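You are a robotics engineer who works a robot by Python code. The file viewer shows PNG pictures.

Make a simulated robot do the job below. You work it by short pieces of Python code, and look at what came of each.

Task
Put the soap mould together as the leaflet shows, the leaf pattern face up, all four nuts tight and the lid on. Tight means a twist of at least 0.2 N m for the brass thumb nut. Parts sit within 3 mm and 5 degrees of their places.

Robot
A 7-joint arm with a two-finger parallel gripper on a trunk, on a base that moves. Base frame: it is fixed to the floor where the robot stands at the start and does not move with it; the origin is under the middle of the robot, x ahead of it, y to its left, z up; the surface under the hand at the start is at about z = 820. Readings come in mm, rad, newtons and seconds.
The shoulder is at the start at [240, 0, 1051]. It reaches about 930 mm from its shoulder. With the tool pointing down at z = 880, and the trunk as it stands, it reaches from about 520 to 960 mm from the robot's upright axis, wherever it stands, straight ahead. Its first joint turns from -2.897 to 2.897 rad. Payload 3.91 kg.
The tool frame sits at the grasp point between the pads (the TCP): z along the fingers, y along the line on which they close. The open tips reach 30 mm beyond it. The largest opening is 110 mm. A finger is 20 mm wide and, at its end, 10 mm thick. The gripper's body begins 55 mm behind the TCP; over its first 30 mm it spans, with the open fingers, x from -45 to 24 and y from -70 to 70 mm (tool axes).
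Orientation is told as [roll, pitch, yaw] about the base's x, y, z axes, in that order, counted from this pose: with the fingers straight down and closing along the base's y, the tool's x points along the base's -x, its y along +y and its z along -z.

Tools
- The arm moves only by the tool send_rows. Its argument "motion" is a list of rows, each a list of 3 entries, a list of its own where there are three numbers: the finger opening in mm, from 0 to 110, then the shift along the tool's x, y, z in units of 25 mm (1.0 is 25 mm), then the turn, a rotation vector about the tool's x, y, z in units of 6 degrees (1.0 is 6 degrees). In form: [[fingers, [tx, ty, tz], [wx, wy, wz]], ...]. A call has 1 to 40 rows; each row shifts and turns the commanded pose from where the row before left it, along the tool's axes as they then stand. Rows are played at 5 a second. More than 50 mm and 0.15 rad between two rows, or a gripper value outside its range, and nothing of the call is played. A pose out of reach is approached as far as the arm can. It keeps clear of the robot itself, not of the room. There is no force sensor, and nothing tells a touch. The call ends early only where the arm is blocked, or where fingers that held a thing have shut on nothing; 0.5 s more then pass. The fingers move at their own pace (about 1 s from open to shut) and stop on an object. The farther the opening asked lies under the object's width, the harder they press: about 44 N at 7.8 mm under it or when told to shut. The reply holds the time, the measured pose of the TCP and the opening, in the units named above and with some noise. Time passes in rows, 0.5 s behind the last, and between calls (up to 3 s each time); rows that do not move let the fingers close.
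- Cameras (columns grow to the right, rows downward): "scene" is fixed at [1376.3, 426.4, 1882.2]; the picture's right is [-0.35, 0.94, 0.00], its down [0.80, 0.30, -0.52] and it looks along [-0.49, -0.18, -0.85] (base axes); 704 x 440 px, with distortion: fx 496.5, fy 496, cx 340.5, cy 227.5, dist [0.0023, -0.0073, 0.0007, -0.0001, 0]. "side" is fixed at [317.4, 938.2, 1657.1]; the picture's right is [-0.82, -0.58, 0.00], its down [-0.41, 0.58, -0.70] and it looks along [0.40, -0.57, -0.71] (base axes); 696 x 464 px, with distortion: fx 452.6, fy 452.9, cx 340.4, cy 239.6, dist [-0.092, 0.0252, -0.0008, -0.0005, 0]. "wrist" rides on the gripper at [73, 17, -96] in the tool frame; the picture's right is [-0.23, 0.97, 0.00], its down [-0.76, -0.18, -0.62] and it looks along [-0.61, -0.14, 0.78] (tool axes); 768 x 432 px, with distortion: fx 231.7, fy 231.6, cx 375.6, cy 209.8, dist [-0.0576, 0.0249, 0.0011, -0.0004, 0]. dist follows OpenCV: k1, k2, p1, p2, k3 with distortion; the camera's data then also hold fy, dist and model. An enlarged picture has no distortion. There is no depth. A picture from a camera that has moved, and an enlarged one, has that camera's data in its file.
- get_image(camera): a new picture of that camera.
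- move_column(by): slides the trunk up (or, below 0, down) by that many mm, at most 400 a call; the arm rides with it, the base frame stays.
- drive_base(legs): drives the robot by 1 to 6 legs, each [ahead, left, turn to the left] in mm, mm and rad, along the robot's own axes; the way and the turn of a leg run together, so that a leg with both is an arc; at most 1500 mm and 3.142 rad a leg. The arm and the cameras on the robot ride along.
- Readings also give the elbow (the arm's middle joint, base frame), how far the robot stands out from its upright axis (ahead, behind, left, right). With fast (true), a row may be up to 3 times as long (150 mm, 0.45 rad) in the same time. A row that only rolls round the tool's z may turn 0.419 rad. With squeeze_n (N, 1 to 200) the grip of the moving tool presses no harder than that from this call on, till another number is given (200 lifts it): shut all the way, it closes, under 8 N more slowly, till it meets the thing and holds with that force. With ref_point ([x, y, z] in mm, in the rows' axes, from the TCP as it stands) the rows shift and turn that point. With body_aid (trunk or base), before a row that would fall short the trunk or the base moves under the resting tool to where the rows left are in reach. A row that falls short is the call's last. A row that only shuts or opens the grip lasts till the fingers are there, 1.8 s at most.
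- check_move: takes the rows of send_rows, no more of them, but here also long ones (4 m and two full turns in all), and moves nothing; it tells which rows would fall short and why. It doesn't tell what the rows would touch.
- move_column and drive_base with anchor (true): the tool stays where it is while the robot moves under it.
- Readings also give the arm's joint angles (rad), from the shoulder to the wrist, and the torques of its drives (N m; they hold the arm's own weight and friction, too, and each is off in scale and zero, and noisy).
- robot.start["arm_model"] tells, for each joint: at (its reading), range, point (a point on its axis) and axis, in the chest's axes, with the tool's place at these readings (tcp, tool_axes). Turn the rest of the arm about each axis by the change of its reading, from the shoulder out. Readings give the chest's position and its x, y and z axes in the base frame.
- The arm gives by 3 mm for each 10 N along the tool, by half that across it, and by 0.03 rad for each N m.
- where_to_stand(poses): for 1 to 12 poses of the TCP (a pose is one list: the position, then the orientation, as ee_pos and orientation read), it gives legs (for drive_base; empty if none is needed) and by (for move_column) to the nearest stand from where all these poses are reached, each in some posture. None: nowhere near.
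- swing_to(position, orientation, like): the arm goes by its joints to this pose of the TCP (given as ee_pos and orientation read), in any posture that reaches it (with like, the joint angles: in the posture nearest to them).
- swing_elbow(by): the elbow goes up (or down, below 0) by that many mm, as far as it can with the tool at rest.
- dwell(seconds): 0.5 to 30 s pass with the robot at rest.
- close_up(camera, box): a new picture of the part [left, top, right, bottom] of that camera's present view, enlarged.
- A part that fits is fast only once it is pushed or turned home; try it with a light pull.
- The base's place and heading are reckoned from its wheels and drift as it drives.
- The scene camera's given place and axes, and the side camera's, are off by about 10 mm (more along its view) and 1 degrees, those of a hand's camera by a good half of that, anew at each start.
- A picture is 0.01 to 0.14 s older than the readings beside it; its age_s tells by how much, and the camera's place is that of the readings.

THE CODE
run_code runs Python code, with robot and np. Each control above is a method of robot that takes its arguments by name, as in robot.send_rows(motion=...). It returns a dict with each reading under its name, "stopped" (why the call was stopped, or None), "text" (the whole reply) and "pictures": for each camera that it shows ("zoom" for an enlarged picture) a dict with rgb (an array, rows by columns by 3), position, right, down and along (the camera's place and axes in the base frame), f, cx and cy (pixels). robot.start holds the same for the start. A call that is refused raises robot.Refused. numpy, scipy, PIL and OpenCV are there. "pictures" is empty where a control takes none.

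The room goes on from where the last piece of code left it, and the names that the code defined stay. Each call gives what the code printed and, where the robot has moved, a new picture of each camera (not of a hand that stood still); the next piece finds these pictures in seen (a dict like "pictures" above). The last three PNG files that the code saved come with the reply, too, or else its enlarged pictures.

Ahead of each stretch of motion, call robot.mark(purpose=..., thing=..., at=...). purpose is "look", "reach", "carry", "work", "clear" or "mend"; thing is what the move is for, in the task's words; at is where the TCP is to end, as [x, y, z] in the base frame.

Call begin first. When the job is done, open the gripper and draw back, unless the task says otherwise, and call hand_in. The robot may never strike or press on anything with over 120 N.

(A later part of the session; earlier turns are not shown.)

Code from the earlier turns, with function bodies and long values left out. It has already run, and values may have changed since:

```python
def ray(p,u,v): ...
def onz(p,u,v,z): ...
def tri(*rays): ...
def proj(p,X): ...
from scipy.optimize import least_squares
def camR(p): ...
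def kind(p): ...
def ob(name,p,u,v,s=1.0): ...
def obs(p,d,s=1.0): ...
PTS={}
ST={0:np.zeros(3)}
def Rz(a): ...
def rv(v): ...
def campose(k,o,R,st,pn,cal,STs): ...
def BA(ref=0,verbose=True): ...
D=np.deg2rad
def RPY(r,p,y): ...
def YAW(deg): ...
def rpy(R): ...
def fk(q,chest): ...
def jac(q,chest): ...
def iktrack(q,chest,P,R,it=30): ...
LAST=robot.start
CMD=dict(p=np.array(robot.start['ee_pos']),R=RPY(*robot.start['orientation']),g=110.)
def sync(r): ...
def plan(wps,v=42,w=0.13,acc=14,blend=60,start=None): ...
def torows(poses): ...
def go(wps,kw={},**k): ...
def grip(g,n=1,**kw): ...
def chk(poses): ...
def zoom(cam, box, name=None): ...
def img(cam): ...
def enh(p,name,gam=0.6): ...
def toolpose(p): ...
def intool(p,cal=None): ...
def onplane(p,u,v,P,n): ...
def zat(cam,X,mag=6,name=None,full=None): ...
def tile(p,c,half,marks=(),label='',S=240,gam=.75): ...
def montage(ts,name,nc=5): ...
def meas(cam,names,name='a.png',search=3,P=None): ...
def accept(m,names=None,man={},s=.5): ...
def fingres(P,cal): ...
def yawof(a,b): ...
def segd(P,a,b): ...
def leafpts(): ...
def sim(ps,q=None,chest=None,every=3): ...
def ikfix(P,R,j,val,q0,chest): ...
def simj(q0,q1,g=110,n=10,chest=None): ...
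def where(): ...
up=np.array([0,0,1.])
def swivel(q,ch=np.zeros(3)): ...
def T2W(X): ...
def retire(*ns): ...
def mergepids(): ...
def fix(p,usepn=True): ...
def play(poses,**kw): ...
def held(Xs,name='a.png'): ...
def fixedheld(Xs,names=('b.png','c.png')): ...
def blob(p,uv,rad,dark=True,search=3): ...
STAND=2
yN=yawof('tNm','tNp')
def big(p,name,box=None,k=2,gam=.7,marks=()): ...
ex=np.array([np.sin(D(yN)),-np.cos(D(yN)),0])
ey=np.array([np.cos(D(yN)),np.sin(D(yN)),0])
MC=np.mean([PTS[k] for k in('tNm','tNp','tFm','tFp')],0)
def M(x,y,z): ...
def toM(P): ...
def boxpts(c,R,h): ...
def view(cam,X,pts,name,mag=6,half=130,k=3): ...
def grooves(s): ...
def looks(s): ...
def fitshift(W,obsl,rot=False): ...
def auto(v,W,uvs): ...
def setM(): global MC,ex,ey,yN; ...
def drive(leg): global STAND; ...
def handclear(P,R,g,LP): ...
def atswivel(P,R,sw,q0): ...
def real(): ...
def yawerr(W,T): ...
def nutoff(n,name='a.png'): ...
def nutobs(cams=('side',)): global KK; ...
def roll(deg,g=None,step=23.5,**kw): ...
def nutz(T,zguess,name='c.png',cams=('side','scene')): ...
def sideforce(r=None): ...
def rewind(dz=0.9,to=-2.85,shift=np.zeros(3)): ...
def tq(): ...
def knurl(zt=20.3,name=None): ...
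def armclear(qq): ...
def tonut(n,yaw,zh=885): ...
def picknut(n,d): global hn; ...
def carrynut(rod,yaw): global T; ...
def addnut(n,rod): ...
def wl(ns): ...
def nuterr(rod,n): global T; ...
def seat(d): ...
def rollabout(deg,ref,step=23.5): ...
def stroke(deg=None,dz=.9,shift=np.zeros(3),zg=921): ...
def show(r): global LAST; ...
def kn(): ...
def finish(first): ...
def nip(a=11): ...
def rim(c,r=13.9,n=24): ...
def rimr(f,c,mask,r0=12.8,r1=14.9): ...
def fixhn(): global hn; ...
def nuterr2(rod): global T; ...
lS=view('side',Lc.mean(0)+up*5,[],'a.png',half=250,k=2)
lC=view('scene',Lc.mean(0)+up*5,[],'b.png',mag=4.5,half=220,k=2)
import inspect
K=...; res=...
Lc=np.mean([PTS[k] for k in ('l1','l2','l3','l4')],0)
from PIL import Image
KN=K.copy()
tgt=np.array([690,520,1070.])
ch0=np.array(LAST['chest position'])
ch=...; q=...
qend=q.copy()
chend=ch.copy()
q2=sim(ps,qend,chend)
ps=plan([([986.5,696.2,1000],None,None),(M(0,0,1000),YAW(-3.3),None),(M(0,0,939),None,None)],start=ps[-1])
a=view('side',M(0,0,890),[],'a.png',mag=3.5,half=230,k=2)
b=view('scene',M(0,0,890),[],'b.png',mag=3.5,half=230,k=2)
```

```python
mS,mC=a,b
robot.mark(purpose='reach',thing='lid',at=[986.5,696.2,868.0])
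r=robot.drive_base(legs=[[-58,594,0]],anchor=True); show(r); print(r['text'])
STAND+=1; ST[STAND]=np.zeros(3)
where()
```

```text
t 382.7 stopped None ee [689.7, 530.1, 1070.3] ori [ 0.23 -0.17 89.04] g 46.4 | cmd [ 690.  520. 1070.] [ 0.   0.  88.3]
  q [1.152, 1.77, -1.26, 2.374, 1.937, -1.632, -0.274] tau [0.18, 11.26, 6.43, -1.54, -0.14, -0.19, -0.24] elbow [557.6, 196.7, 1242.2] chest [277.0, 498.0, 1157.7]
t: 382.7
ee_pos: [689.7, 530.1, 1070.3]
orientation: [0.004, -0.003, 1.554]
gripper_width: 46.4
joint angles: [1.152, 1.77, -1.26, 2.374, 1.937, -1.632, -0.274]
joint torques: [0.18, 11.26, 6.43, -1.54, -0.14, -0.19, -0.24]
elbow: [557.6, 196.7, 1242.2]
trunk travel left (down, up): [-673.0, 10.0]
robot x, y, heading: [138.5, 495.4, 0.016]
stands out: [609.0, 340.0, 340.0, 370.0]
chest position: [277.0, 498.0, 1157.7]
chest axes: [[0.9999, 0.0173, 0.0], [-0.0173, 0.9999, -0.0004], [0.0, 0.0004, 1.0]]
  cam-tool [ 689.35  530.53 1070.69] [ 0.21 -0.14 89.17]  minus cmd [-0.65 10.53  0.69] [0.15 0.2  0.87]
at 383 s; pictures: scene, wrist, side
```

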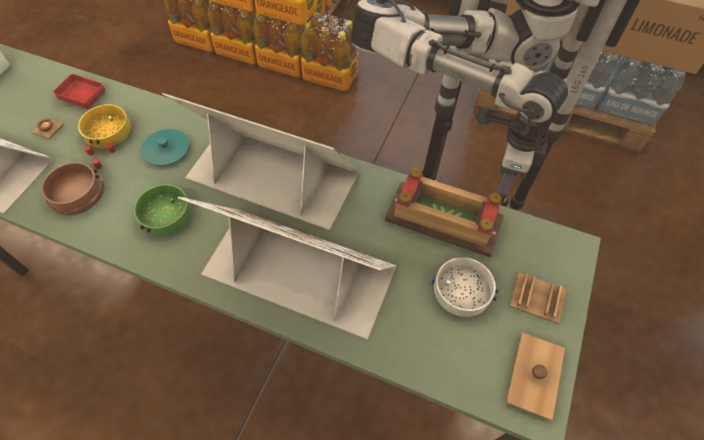

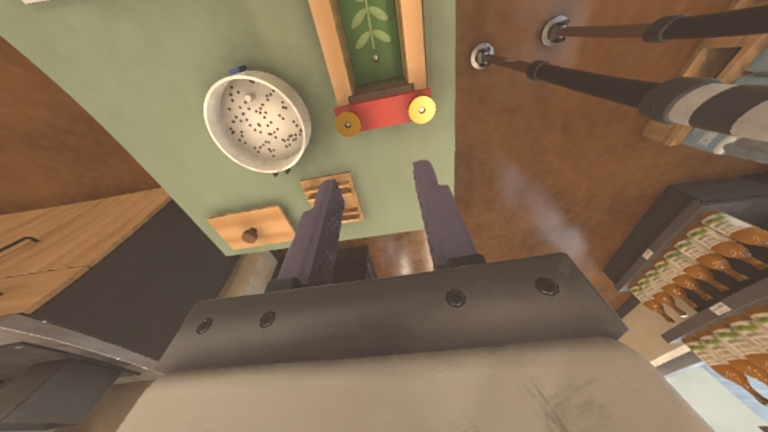

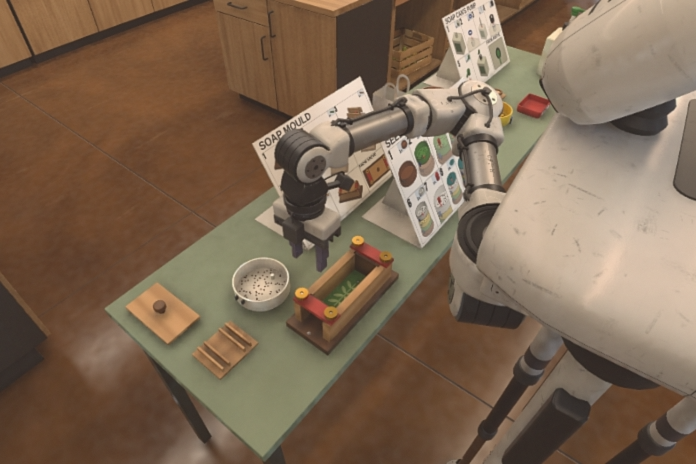

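```python
pb,Rb=toolpose(img('wrist')); CMD['p']=np.array([pb[0],pb[1],1070.2]); CMD['R']=YAW(89.05)
m=meas('wrist',['nFp','tNp','pp','l1','l2','l3','l4'],'a.png',search=1.6)
for n in m: print(n,m[n]['uv'],m[n]['c'],m[n]['half'])
```

```text
nFp [398.53 189.39] [386.34 221.82] 68.2933537832908
tNp None [378.91 221.91] 69.57767139029153
pp None [383.71 219.6 ] 60.125891631998655
l1 None [389.95 218.82] 38.91190764716451
l2 None [389.09 215.5 ] 34.61413184068793
l3 None [388.17 215.99] 32.313161568023766
l4 None [385.79 218.04] 36.25387487514112
at 383 s; pictures: a.png
```

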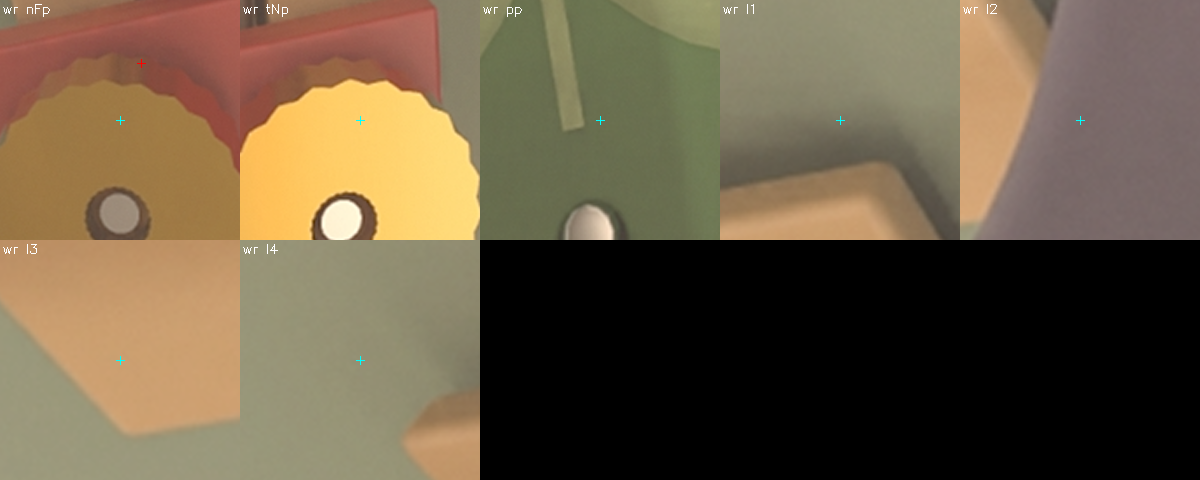

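```python
Lc0=np.mean([PTS[k] for k in ('l1','l2','l3','l4')],0); dK=KN-Lc0; MC0=MC.copy(); yN0=yN
accept(m,[],man={'nFp':(117.5,219),'tNp':(341,220),'pp':(589,229),'l1':(871,192),'l3':(128,436),'l4':(402,441)})
BA(ref=STAND,verbose=False); setM(); real()
print(ST); print(MC0,yN0,'->',MC,yN)
Lc=np.mean([PTS[k] for k in ('l1','l2','l3','l4')],0); KN=Lc+dK; print(Lc,KN,yawof('l1','l4'),yawof('l2','l3'),yawof('l1','l2'),yawof('l4','l3'))
m=meas('wrist',['nFp','tNp','pp','l1','l3','l4','L1bp','L1kp'],'a.png',search=1.3)
def circ(c,r,n=12): return np.array([c+r*np.array([np.cos(t),np.sin(t),0]) for t in np.arange(n)*2*np.pi/n])
LW=np.array([PTS[k] for k in ('l1','l2','l3','l4')])
lS=view('side',Lc+up*5,np.r_[LW,[KN],circ(KN,12)],'b.png',mag=5,half=230,k=2)
lC=view('scene',Lc+up*5,np.r_[LW,[KN],circ(KN,12)],'c.png',mag=4.5,half=220,k=2)
```

```text
real [ 688.89  530.26 1069.81] [ 0.25 -0.14 89.18]
{0: array([6.31, 4.64, 2.11]), 1: array([2.6 , 2.04, 3.33]), 2: array([3.07, 3.37, 2.34]), 3: array([3.23, 7.43, 1.45]), 4: array([-0., -0.,  0.])}
[672.02 424.55   0.  ] 86.75362419997771 -> [674.67 432.97   0.  ] 86.82716263016283
[987.78 705.55 834.18] [988.67 705.01 858.54] -1.662442015800675 -1.5573065639387025 87.1550670169716 88.49917015958673
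at 383 s; pictures: a.png, b.png, c.png
```

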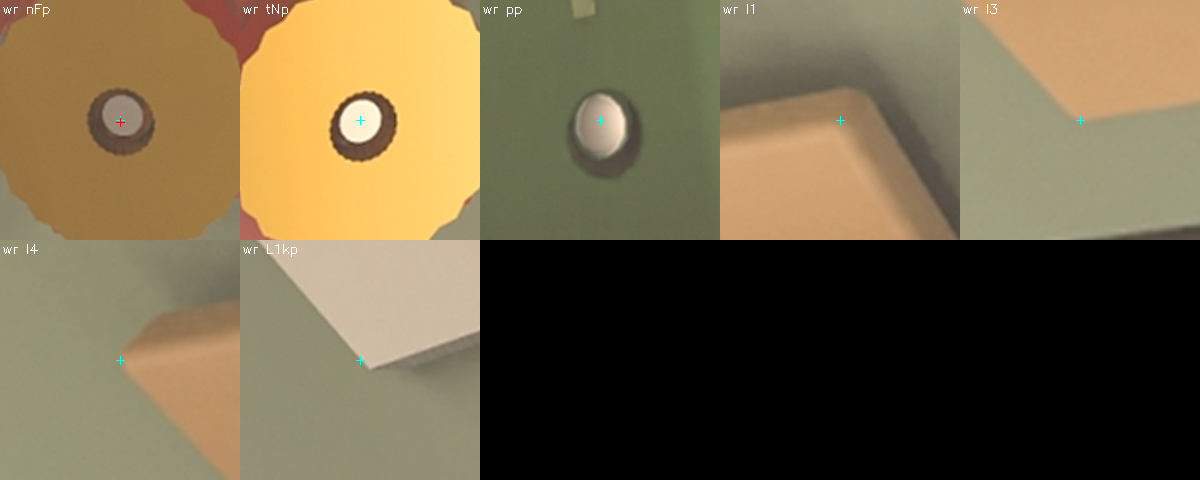

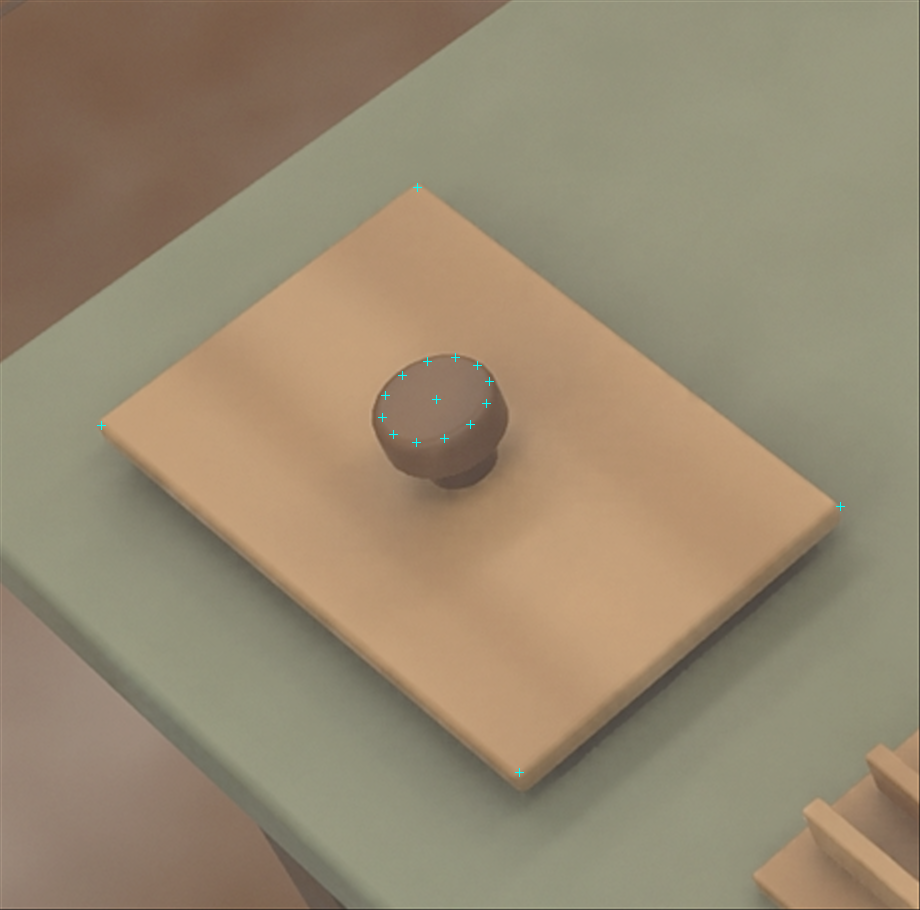

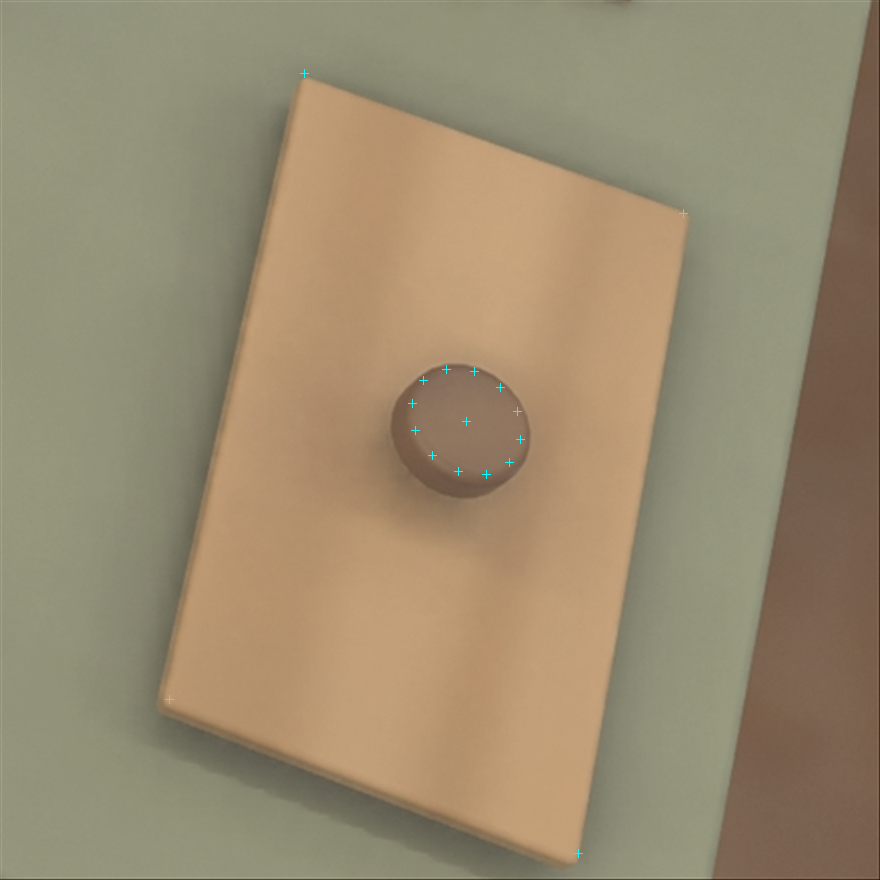

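```python
robot.mark(purpose='reach',thing='lid',at=[float(KN[0]),float(KN[1]),869.0])
ps=plan([([KN[0],KN[1],965],YAW(88.4),52),([KN[0],KN[1],900],None,None)])
print(chk(ps))
play(ps); where()
m=meas('wrist',['l1','l2','l3','l4','L1kp','L1bp','sp'],'a.png',search=1.3)
lW=view('wrist',Lc+up*5,np.r_[LW,[KN],circ(KN,12)],'b.png',mag=2,half=330,k=2)
```

```text
every row is in reach
t 386.4 stopped None ee [986.5, 707.2, 901.9] ori [ 0.46 -0.4  88.64] g 52.6 | cmd [988.67 705.01 900.  ] [ 0.   0.  88.4]
  q [0.248, 1.548, -1.682, 1.121, 1.607, -1.459, -0.66] tau [0.17, 20.15, 7.5, 1.04, -0.08, -0.25, -0.25] elbow [734.3, 448.2, 1144.1] chest [277.0, 497.6, 1157.7]
  cam-tool [986.99 707.72 900.86] [ 0.33 -0.31 88.59]  minus cmd [-1.68  2.71  0.86] [0.31 0.32 0.19]
at 386 s; pictures: scene, wrist, side, a.png, b.png
```

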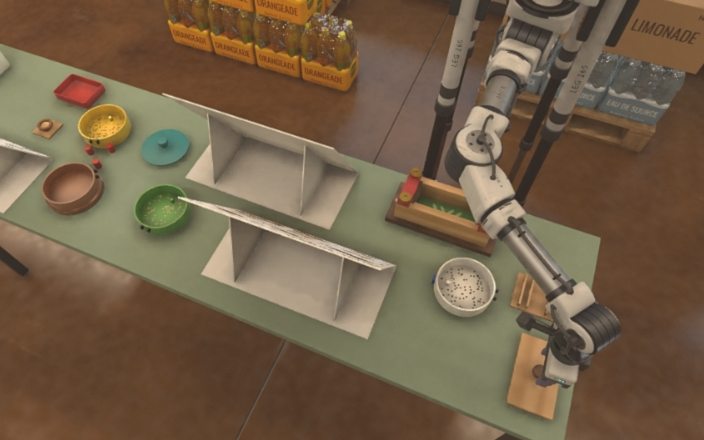

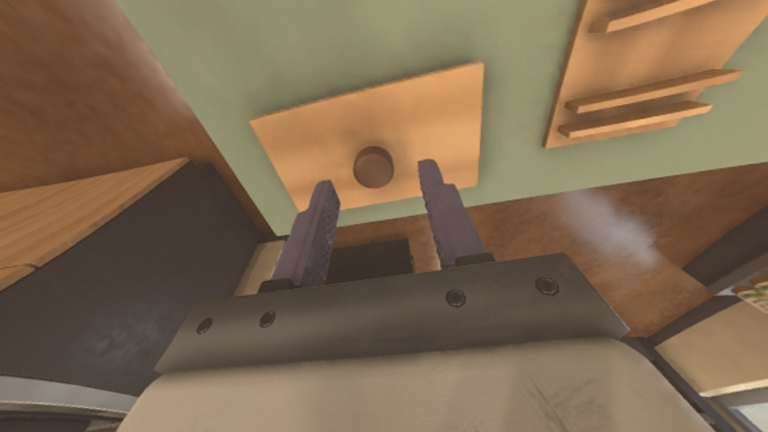

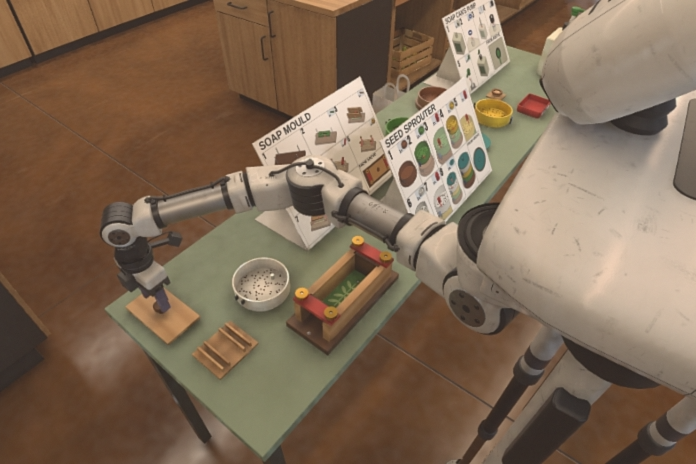

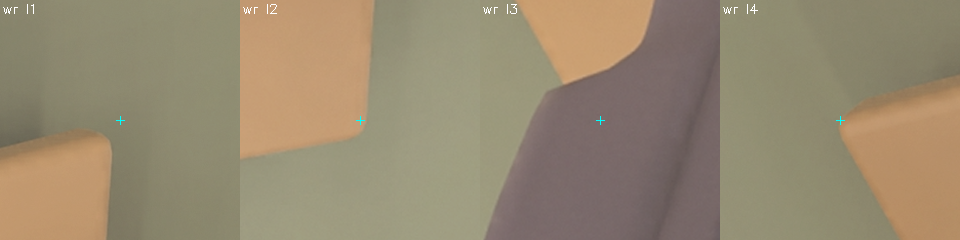

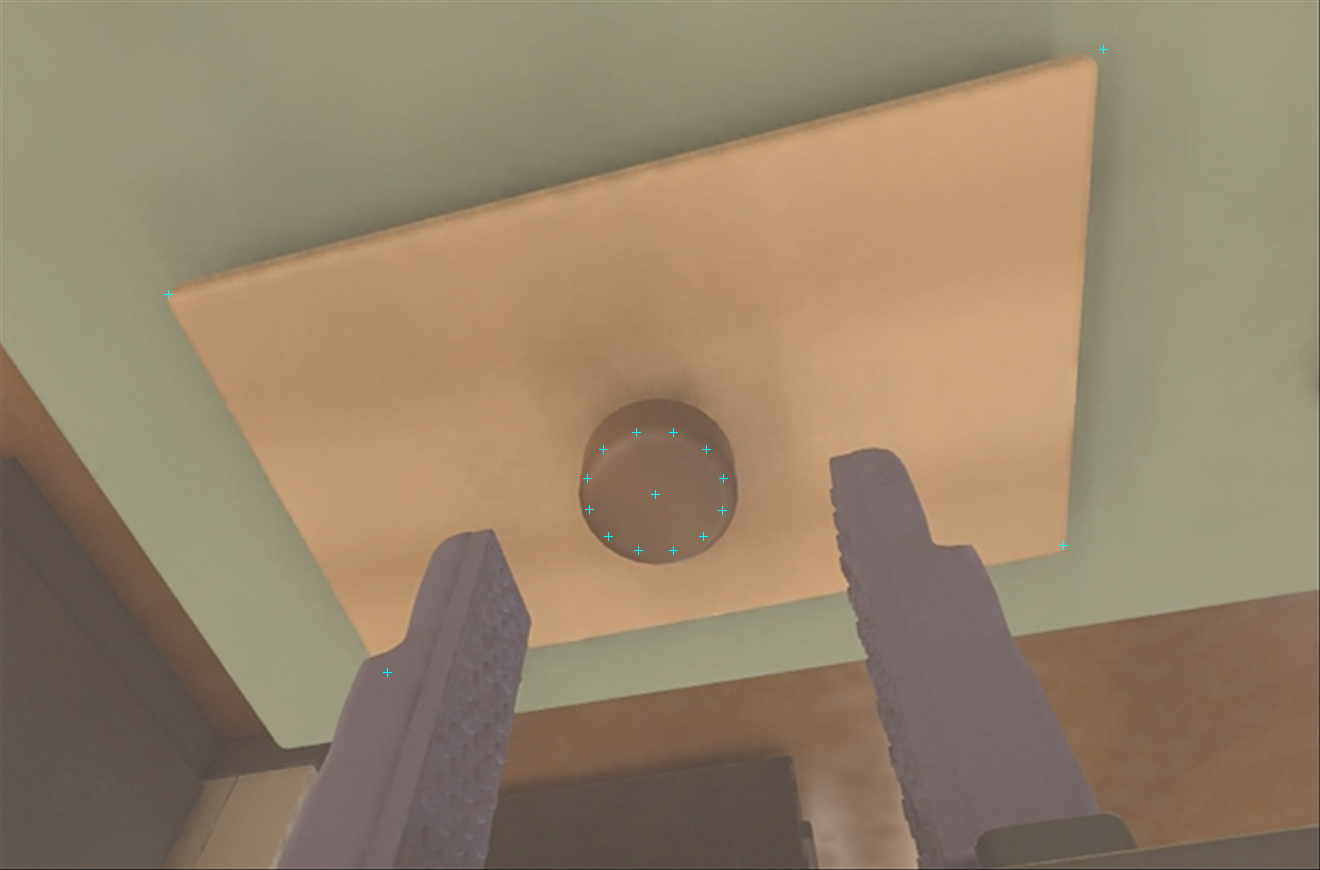

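```python
Kw=onz(lW,658,498,858.6); print(Kw)
print([onz(lW,*uv,834.2) for uv in [(1097,66),(1065,551),(170,303)]])
CMD['p']=np.array([986.9,707.6,901.0]); CMD['R']=RPY(D(.3),D(-.28),D(88.58))
go([([Kw[0],Kw[1],869],YAW(88.4),None)],acc=10)
grip(0,squeeze_n=35); where()
lW2=view('wrist',Lc+up*5,np.r_[LW,[KN],circ(KN,12)],'a.png',mag=2,half=380,k=2)
lS2=view('side',Lc+up*5,np.r_[LW,[KN],circ(KN,12)],'b.png',mag=5,half=230,k=2)
lC2=view('scene',Lc+up*5,np.r_[LW,[KN],circ(KN,12)],'c.png',mag=4.5,half=220,k=2)
```

```text
[988.37 705.9  858.6 ]
[array([908.77, 664.89, 834.2 ]), array([911.85, 754.4 , 834.2 ]), array([1064.8 ,  659.74,  834.2 ])]
t 387.6 stopped None ee [990.3, 706.2, 867.4] ori [-0.11 -0.06 88.18] g 52.6 | cmd [988.37 705.9  869.  ] [ 0.   0.  88.4]
  q [0.241, 1.497, -1.702, 1.1, 1.562, -1.419, -0.656] tau [0.65, 19.72, 7.23, 1.47, -0.22, -0.1, -0.23] elbow [736.7, 454.6, 1125.6] chest [277.0, 497.6, 1157.7]
t 389.0 stopped None ee [990.4, 706.1, 867.3] ori [-0.23  0.   88.06] g 26.7 | cmd [988.37 705.9  869.  ] [ 0.   0.  88.4]
  q [0.241, 1.497, -1.702, 1.1, 1.562, -1.419, -0.656] tau [0.54, 19.75, 7.15, 1.58, -0.18, -0.17, -0.26] elbow [736.7, 454.6, 1125.6] chest [277.0, 497.6, 1157.7]
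  cam-tool [988.57 705.81 867.49] [-0.07  0.   88.09]  minus cmd [ 0.21 -0.08 -1.51] [-0.   -0.07 -0.31]
at 389 s; pictures: scene, wrist, side, a.png, b.png, c.png
```

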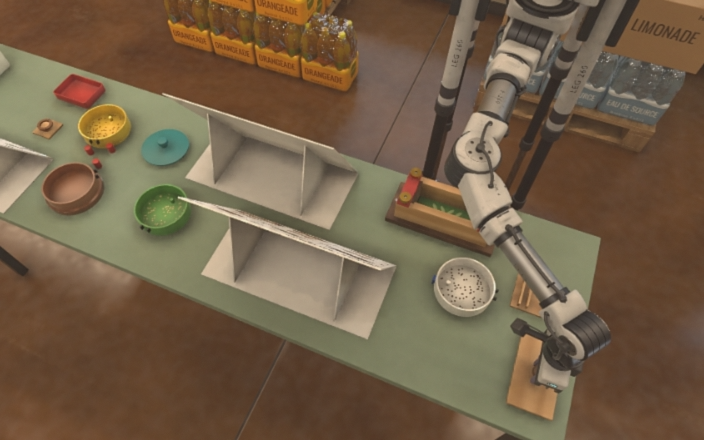

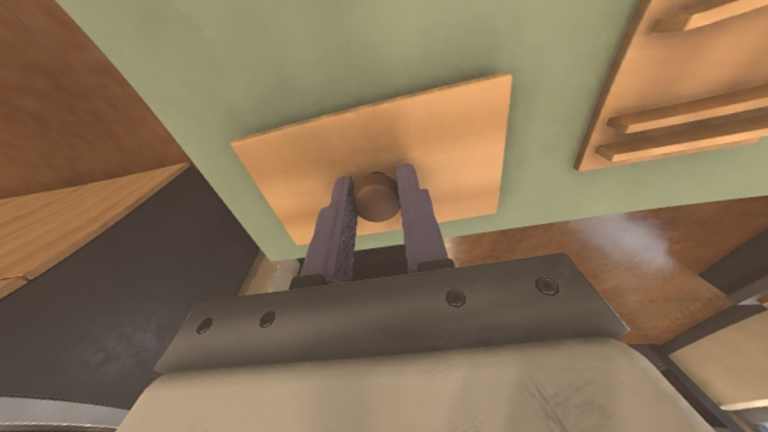

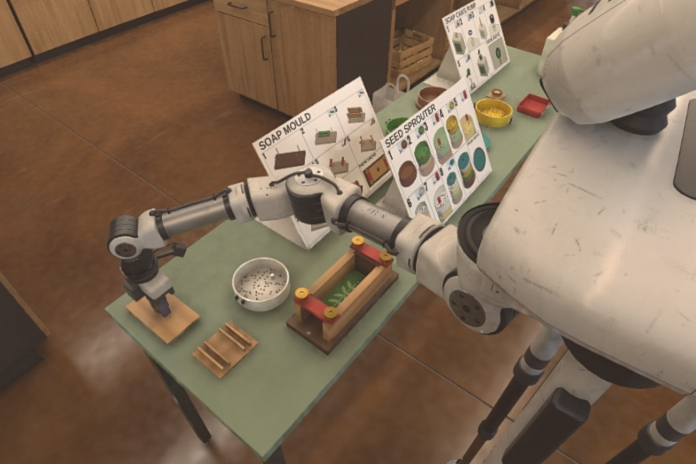

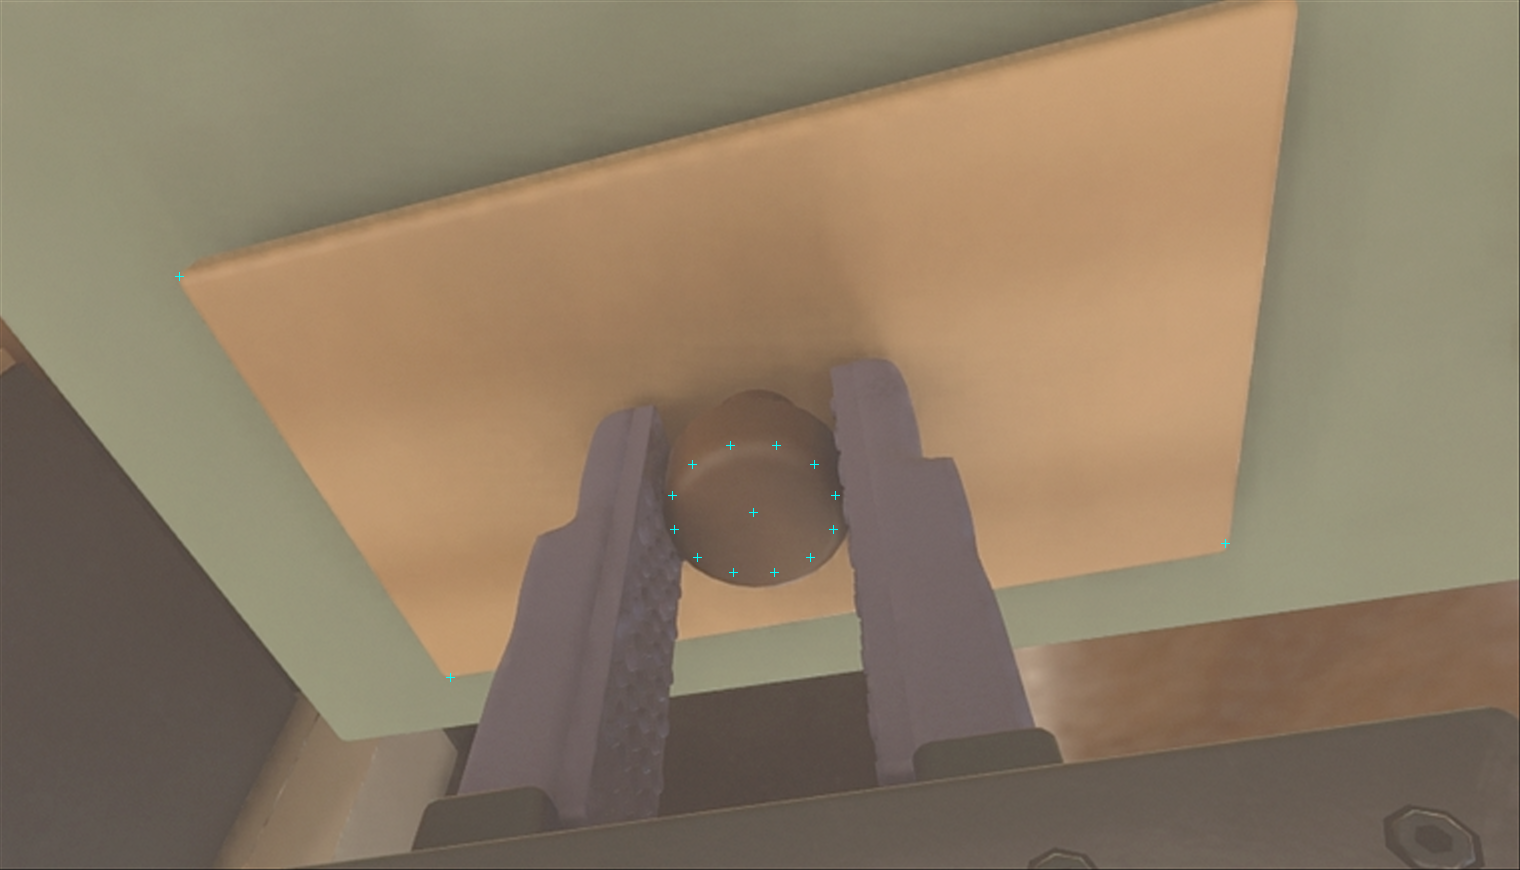

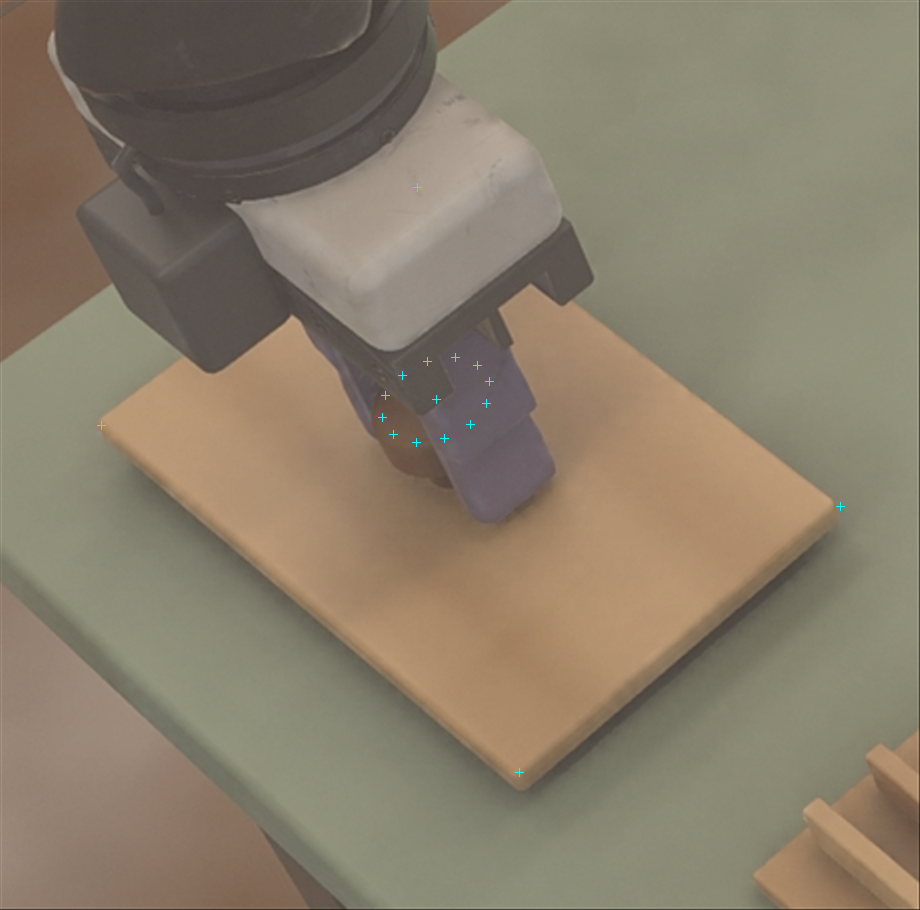

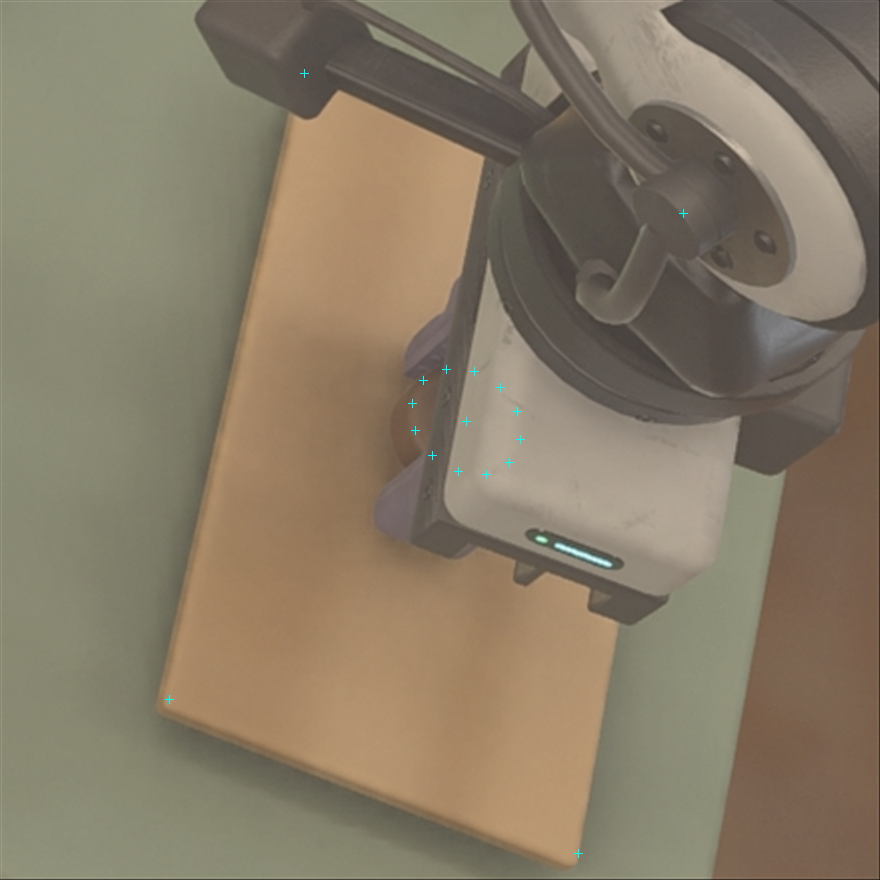

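```python
LID=[onz(lW2,*uv,834.2) for uv in [(1297,2),(1228,551),(447,679),(181,285)]]; print(np.round(LID,1),np.mean(LID,0))
robot.mark(purpose='carry',thing='lid',at=[float(x) for x in M(-0.4,0,939)])
Rp=YAW(yN-90+0.1)
ps=plan([([Kw[0],Kw[1],985],None,None),(M(-0.4,0,1025),Rp,None),(M(-0.4,0,976),None,None)],v=38,acc=11,blend=[55,30])
print(chk(ps))
play(ps); where()
def lidpts(c,yaw,hx=77,hy=45): 
    a=np.array([np.cos(D(yaw)),np.sin(D(yaw)),0]); b=np.cross(up,a); return np.array([c+a*i*hx+b*j*hy for i in(-1,1) for j in(-1,1)])
p,R=toolpose(img('wrist')); W=lidpts(M(-0.4,0,p[2]-33.3),yN)
hW=view('wrist',W.mean(0),W,'a.png',mag=1.7,half=380,k=2)
hS=view('side',W.mean(0)-up*15,W,'b.png',mag=4,half=230,k=2)
hC=view('scene',W.mean(0)-up*15,W,'c.png',mag=4,half=230,k=2)
```

```text
[[ 908.8  664.4  834.2]
 [ 911.7  754.6  834.2]
 [1068.   749.2  834.2]
 [1064.9  659.6  834.2]] [988.35 706.97 834.2 ]
every row is in reach
t 393.4 stopped None ee [675.9, 433.3, 974.1] ori [ 0.23 -0.06 -3.21] g 26.7 | cmd [674.27 432.99 976.  ] [ 0.    0.   -3.07]
  q [1.478, 1.766, -1.56, 2.466, 1.703, -1.422, 1.052] tau [0.06, 11.0, 6.85, -0.07, -0.16, -0.11, -0.23] elbow [450.7, 148.1, 1227.1] chest [277.4, 496.0, 1157.2]
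  cam-tool [674.21 432.49 972.96] [ 0.12 -0.02 -3.15]  minus cmd [-0.06 -0.5  -3.04] [ 0.12 -0.03 -0.08]
at 393 s; pictures: scene, wrist, side, a.png, b.png, c.png
```

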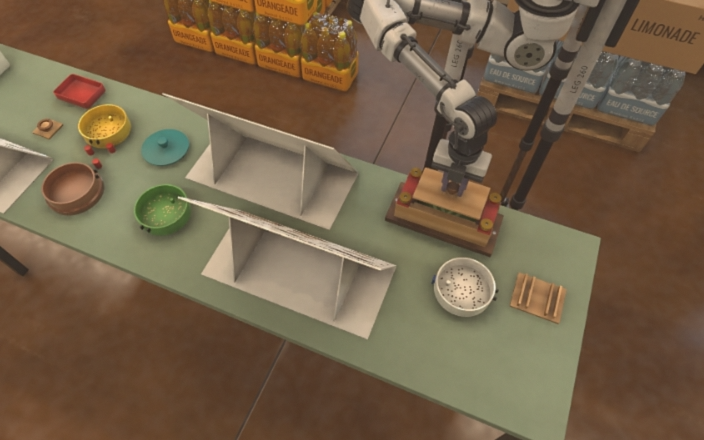

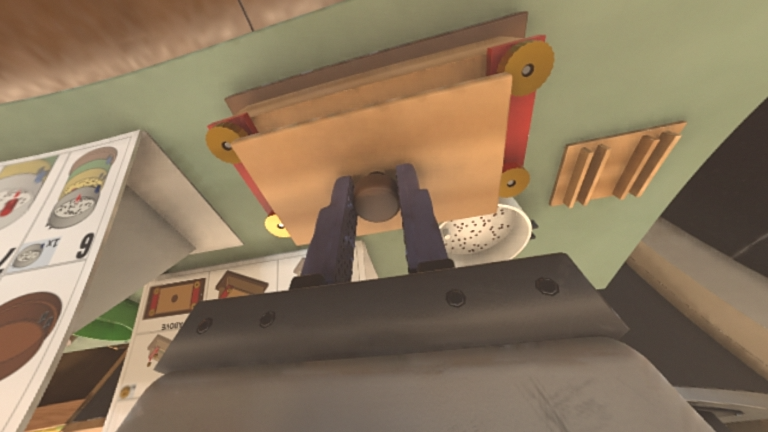

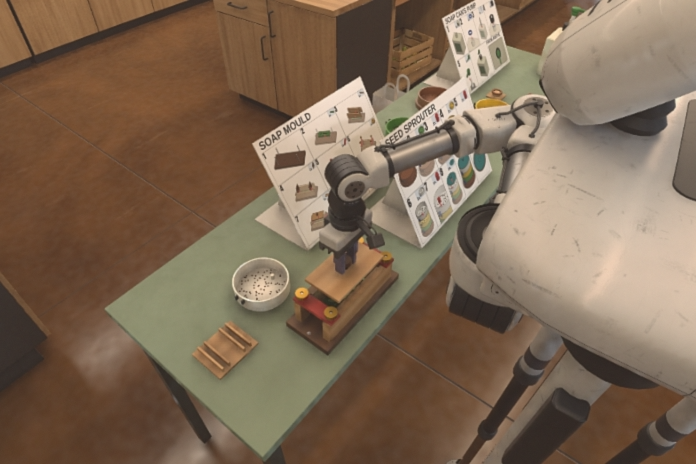

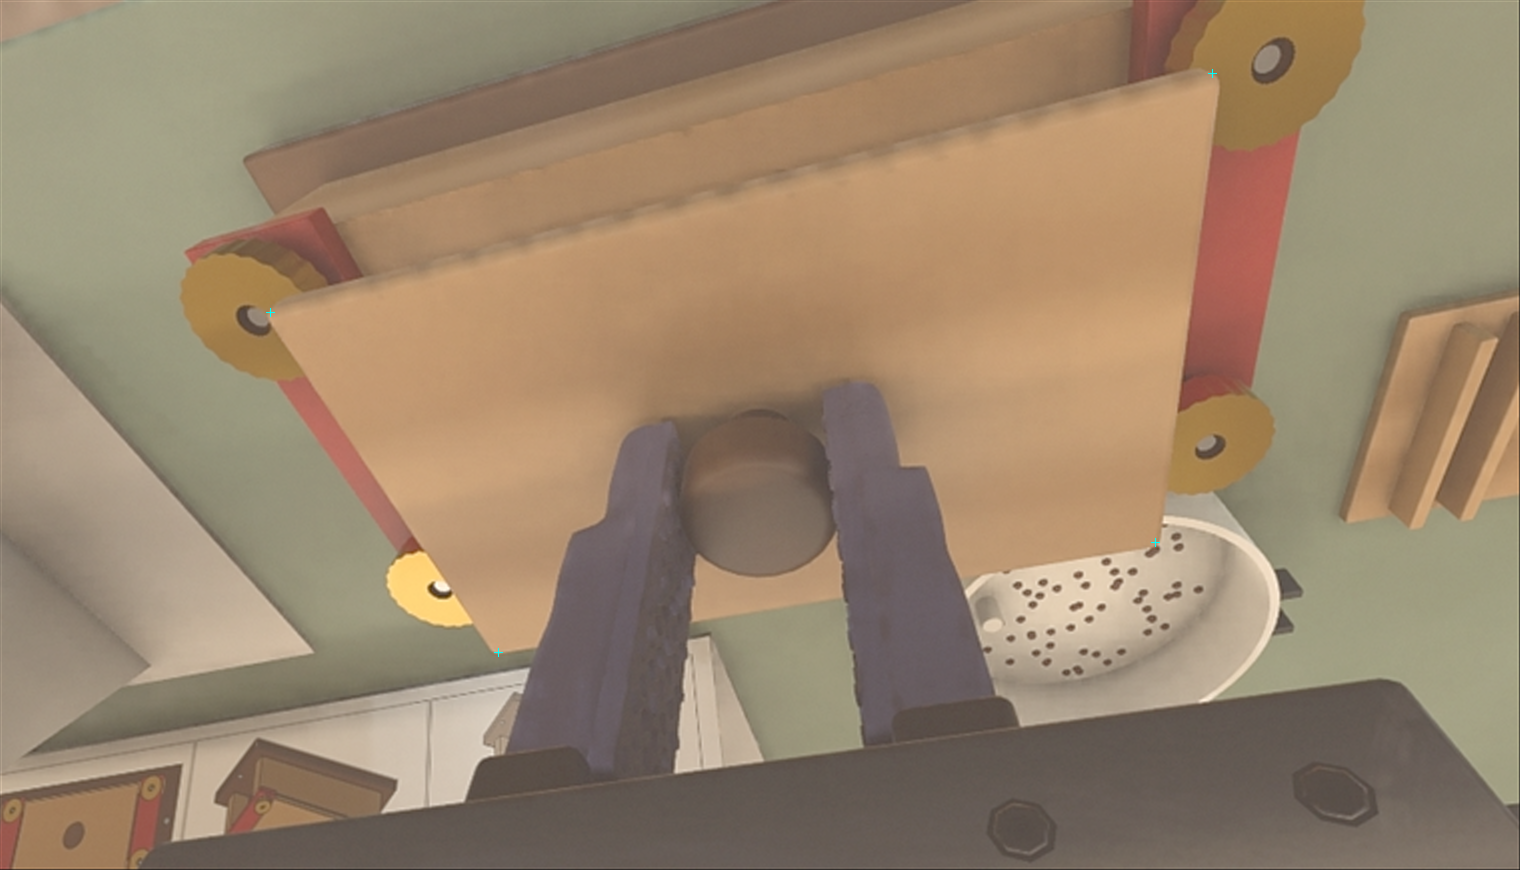

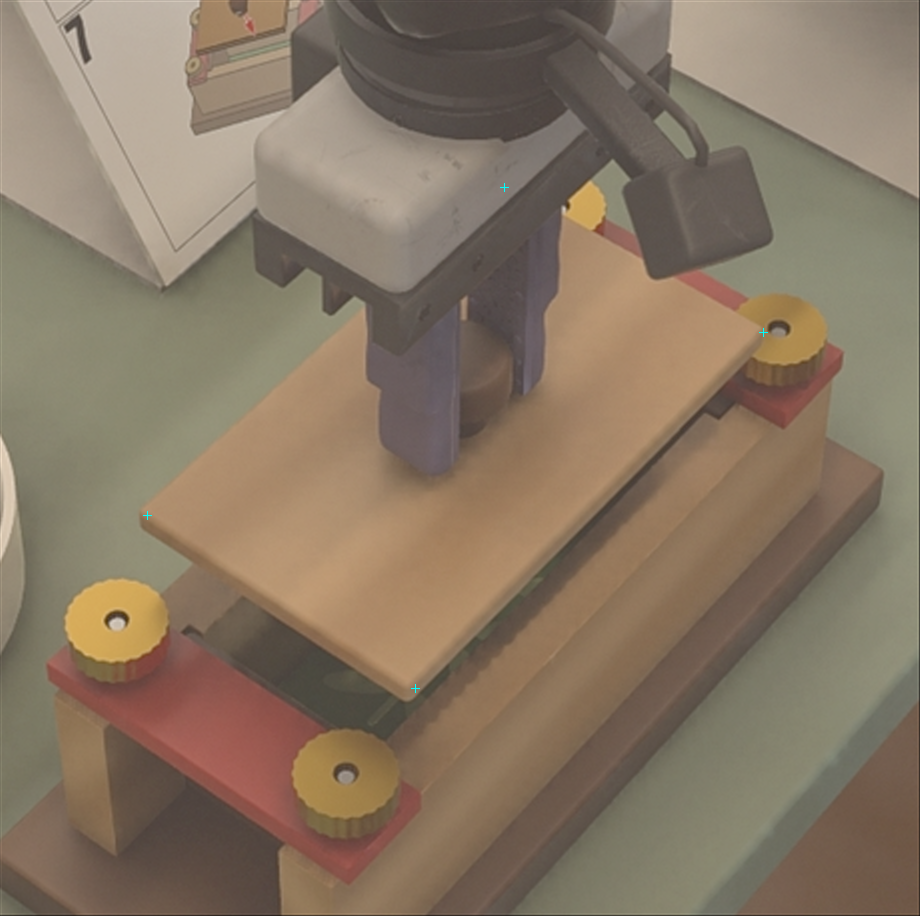

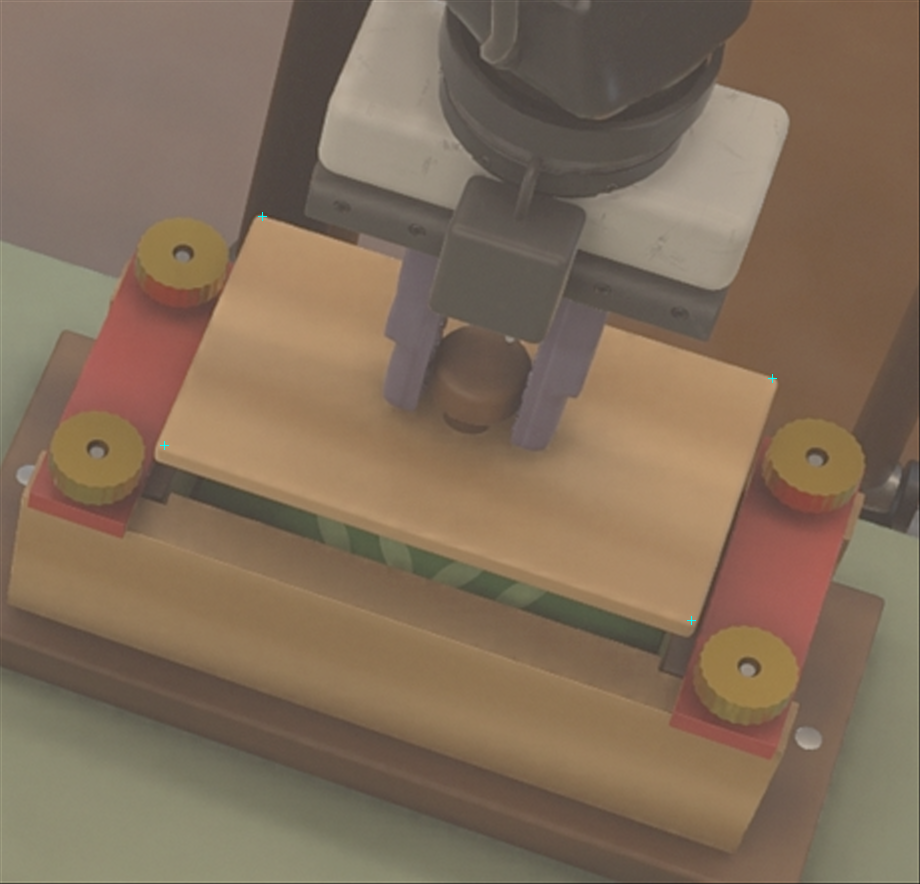

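```python
m=meas('wrist',['nNm','nFp','tNp','tFp'],'a.png',search=1.3)
rods=np.array([PTS[k] for k in('tNp','tNm','tFp','tFm')]); ruv=np.array([(1267,59),(259,316),(1206,443),(441,585)],float)
print(proj(hW,rods)-ruv)
def adj(v,x):
    q=dict(v); Rr=rv(x[3:]/1000); q['position']=v['position']+x[:3]
    for k in('right','down','along'): q[k]=Rr@v[k]
    return q
s=least_squares(lambda x:np.r_[(proj(adj(hW,x),rods)-ruv).ravel(),x[:3]/1.5,x[3:]/3],np.zeros(6)); print(s.x,s.fun[:8]); hW2=adj(hW,s.x)
print('side',proj(hS,rods[:3])-np.array([(346,777),(778,332),(118,624)]))
print('scene',proj(hC,rods)-np.array([(815,460),(183,256),(748,670),(98,452)]))
W=lidpts(M(-0.4,0,940),yN,78,45)
obs=auto(hW2,W,[(1218,77),(1160,545),(495,654),(269,316)])+auto(hS,W,[(140,515),(412,689),(766,329)])+auto(hC,W,[(260,214),(778,380),(694,625),(159,448)])
X=fitshift(W,obs,rot=True); print([toM(x).round(1) for x in X],toM(X.mean(0)))
print('wrist only',[toM(onz(hW2,*uv,X[:,2].mean())).round(1) for uv in [(1218,77),(1160,545),(495,654),(269,316)]])
# cavity edges from the free views taken before the drive
for nm,v,uvs in [('scene',mC,[(283,292),(703,428),(229,426),(658,573)]),('side',mS,[(527,258),(676,348),(241,542)])]:
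    Pp=[onz(v,*uv,897.4) for uv in uvs]; e0=np.array([np.sin(D(yN0)),-np.cos(D(yN0)),0]); e1=np.cross(up,e0)
    print(nm,[(round((P_-MC0)@e0,1),round((P_-MC0)@e1,1)) for P_ in Pp])
```

```text
[[ 5.53  3.24]
 [-1.38  2.16]
 [ 3.97  3.61]
 [ 1.3   2.7 ]]
[ 0.34  0.31  1.14  0.66  0.32 -0.86] [-0.2   0.47 -0.97 -0.32  0.44 -0.05  1.12 -0.17]
side [[ 0.14 -0.18]
 [ 0.56  1.1 ]
 [-0.84  0.34]]
scene [[-0.08  0.29]
 [-0.44  0.91]
 [-0.44 -0.16]
 [-1.17  0.48]]
shift [ 0.94  0.24  0.39  1.77  0.56 -1.28] rms 1.852839248783144
[array([ 45.4, -77.8, 940.2]), array([-44.6, -77.6, 940.3]), array([ 45.6,  78.2, 940.5]), array([-44.4,  78.4, 940.6])] [  0.53   0.29 940.39]
wrist only [array([-44.2,  78.5, 940.4]), array([ 46.5,  78.7, 940.4]), array([ 45.6, -78. , 940.4]), array([-44.4, -77.5, 940.4])]
scene [(np.float64(-31.1), np.float64(-75.0)), (np.float64(-31.3), np.float64(73.9)), (np.float64(29.6), np.float64(-74.1)), (np.float64(30.9), np.float64(75.1))]
side [(np.float64(31.4), np.float64(-76.0)), (np.float64(-30.8), np.float64(-74.7)), (np.float64(28.9), np.float64(73.8))]
at 393 s; pictures: a.png
```

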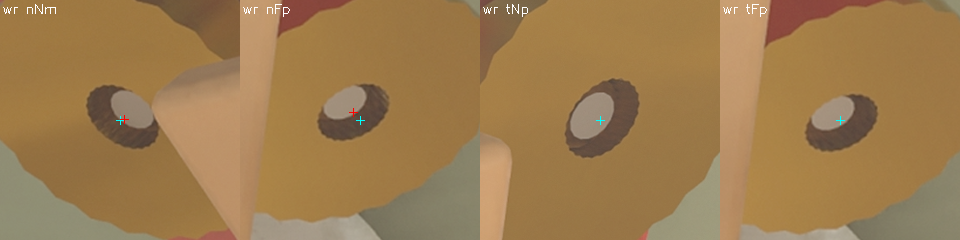

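```python
p0=CMD['p']-ex*1.0-ey*0.5
go([(p0-up*15,None,None),(p0-up*34.5,None,None)],v=8,acc=3,blend=8); where()
W=lidpts(M(-0.4,-0.2,905.6),yN,78,45)
hW=view('wrist',W.mean(0),W,'a.png',mag=1.6,half=380,k=2)
hS=view('side',W.mean(0),W,'b.png',mag=4,half=230,k=2)
hC=view('scene',W.mean(0),W,'c.png',mag=4,half=230,k=2)
```

```text
t 395.2 stopped None ee [674.1, 432.3, 940.5] ori [ 0.23 -0.17 -3.21] g 26.7 | cmd [673.25 432.55 941.5 ] [ 0.    0.   -3.07]
  q [1.466, 1.735, -1.67, 2.471, 1.595, -1.377, 1.068] tau [0.07, 10.72, 6.33, 1.17, -0.18, -0.15, -0.22] elbow [454.0, 149.3, 1213.1] chest [277.4, 496.0, 1157.6]
  cam-tool [671.73 430.87 940.1 ] [ 0.31 -0.02 -3.18]  minus cmd [-1.52 -1.68 -1.4 ] [ 0.31 -0.04 -0.1 ]
at 395 s; pictures: scene, wrist, side, a.png, b.png, c.png
```

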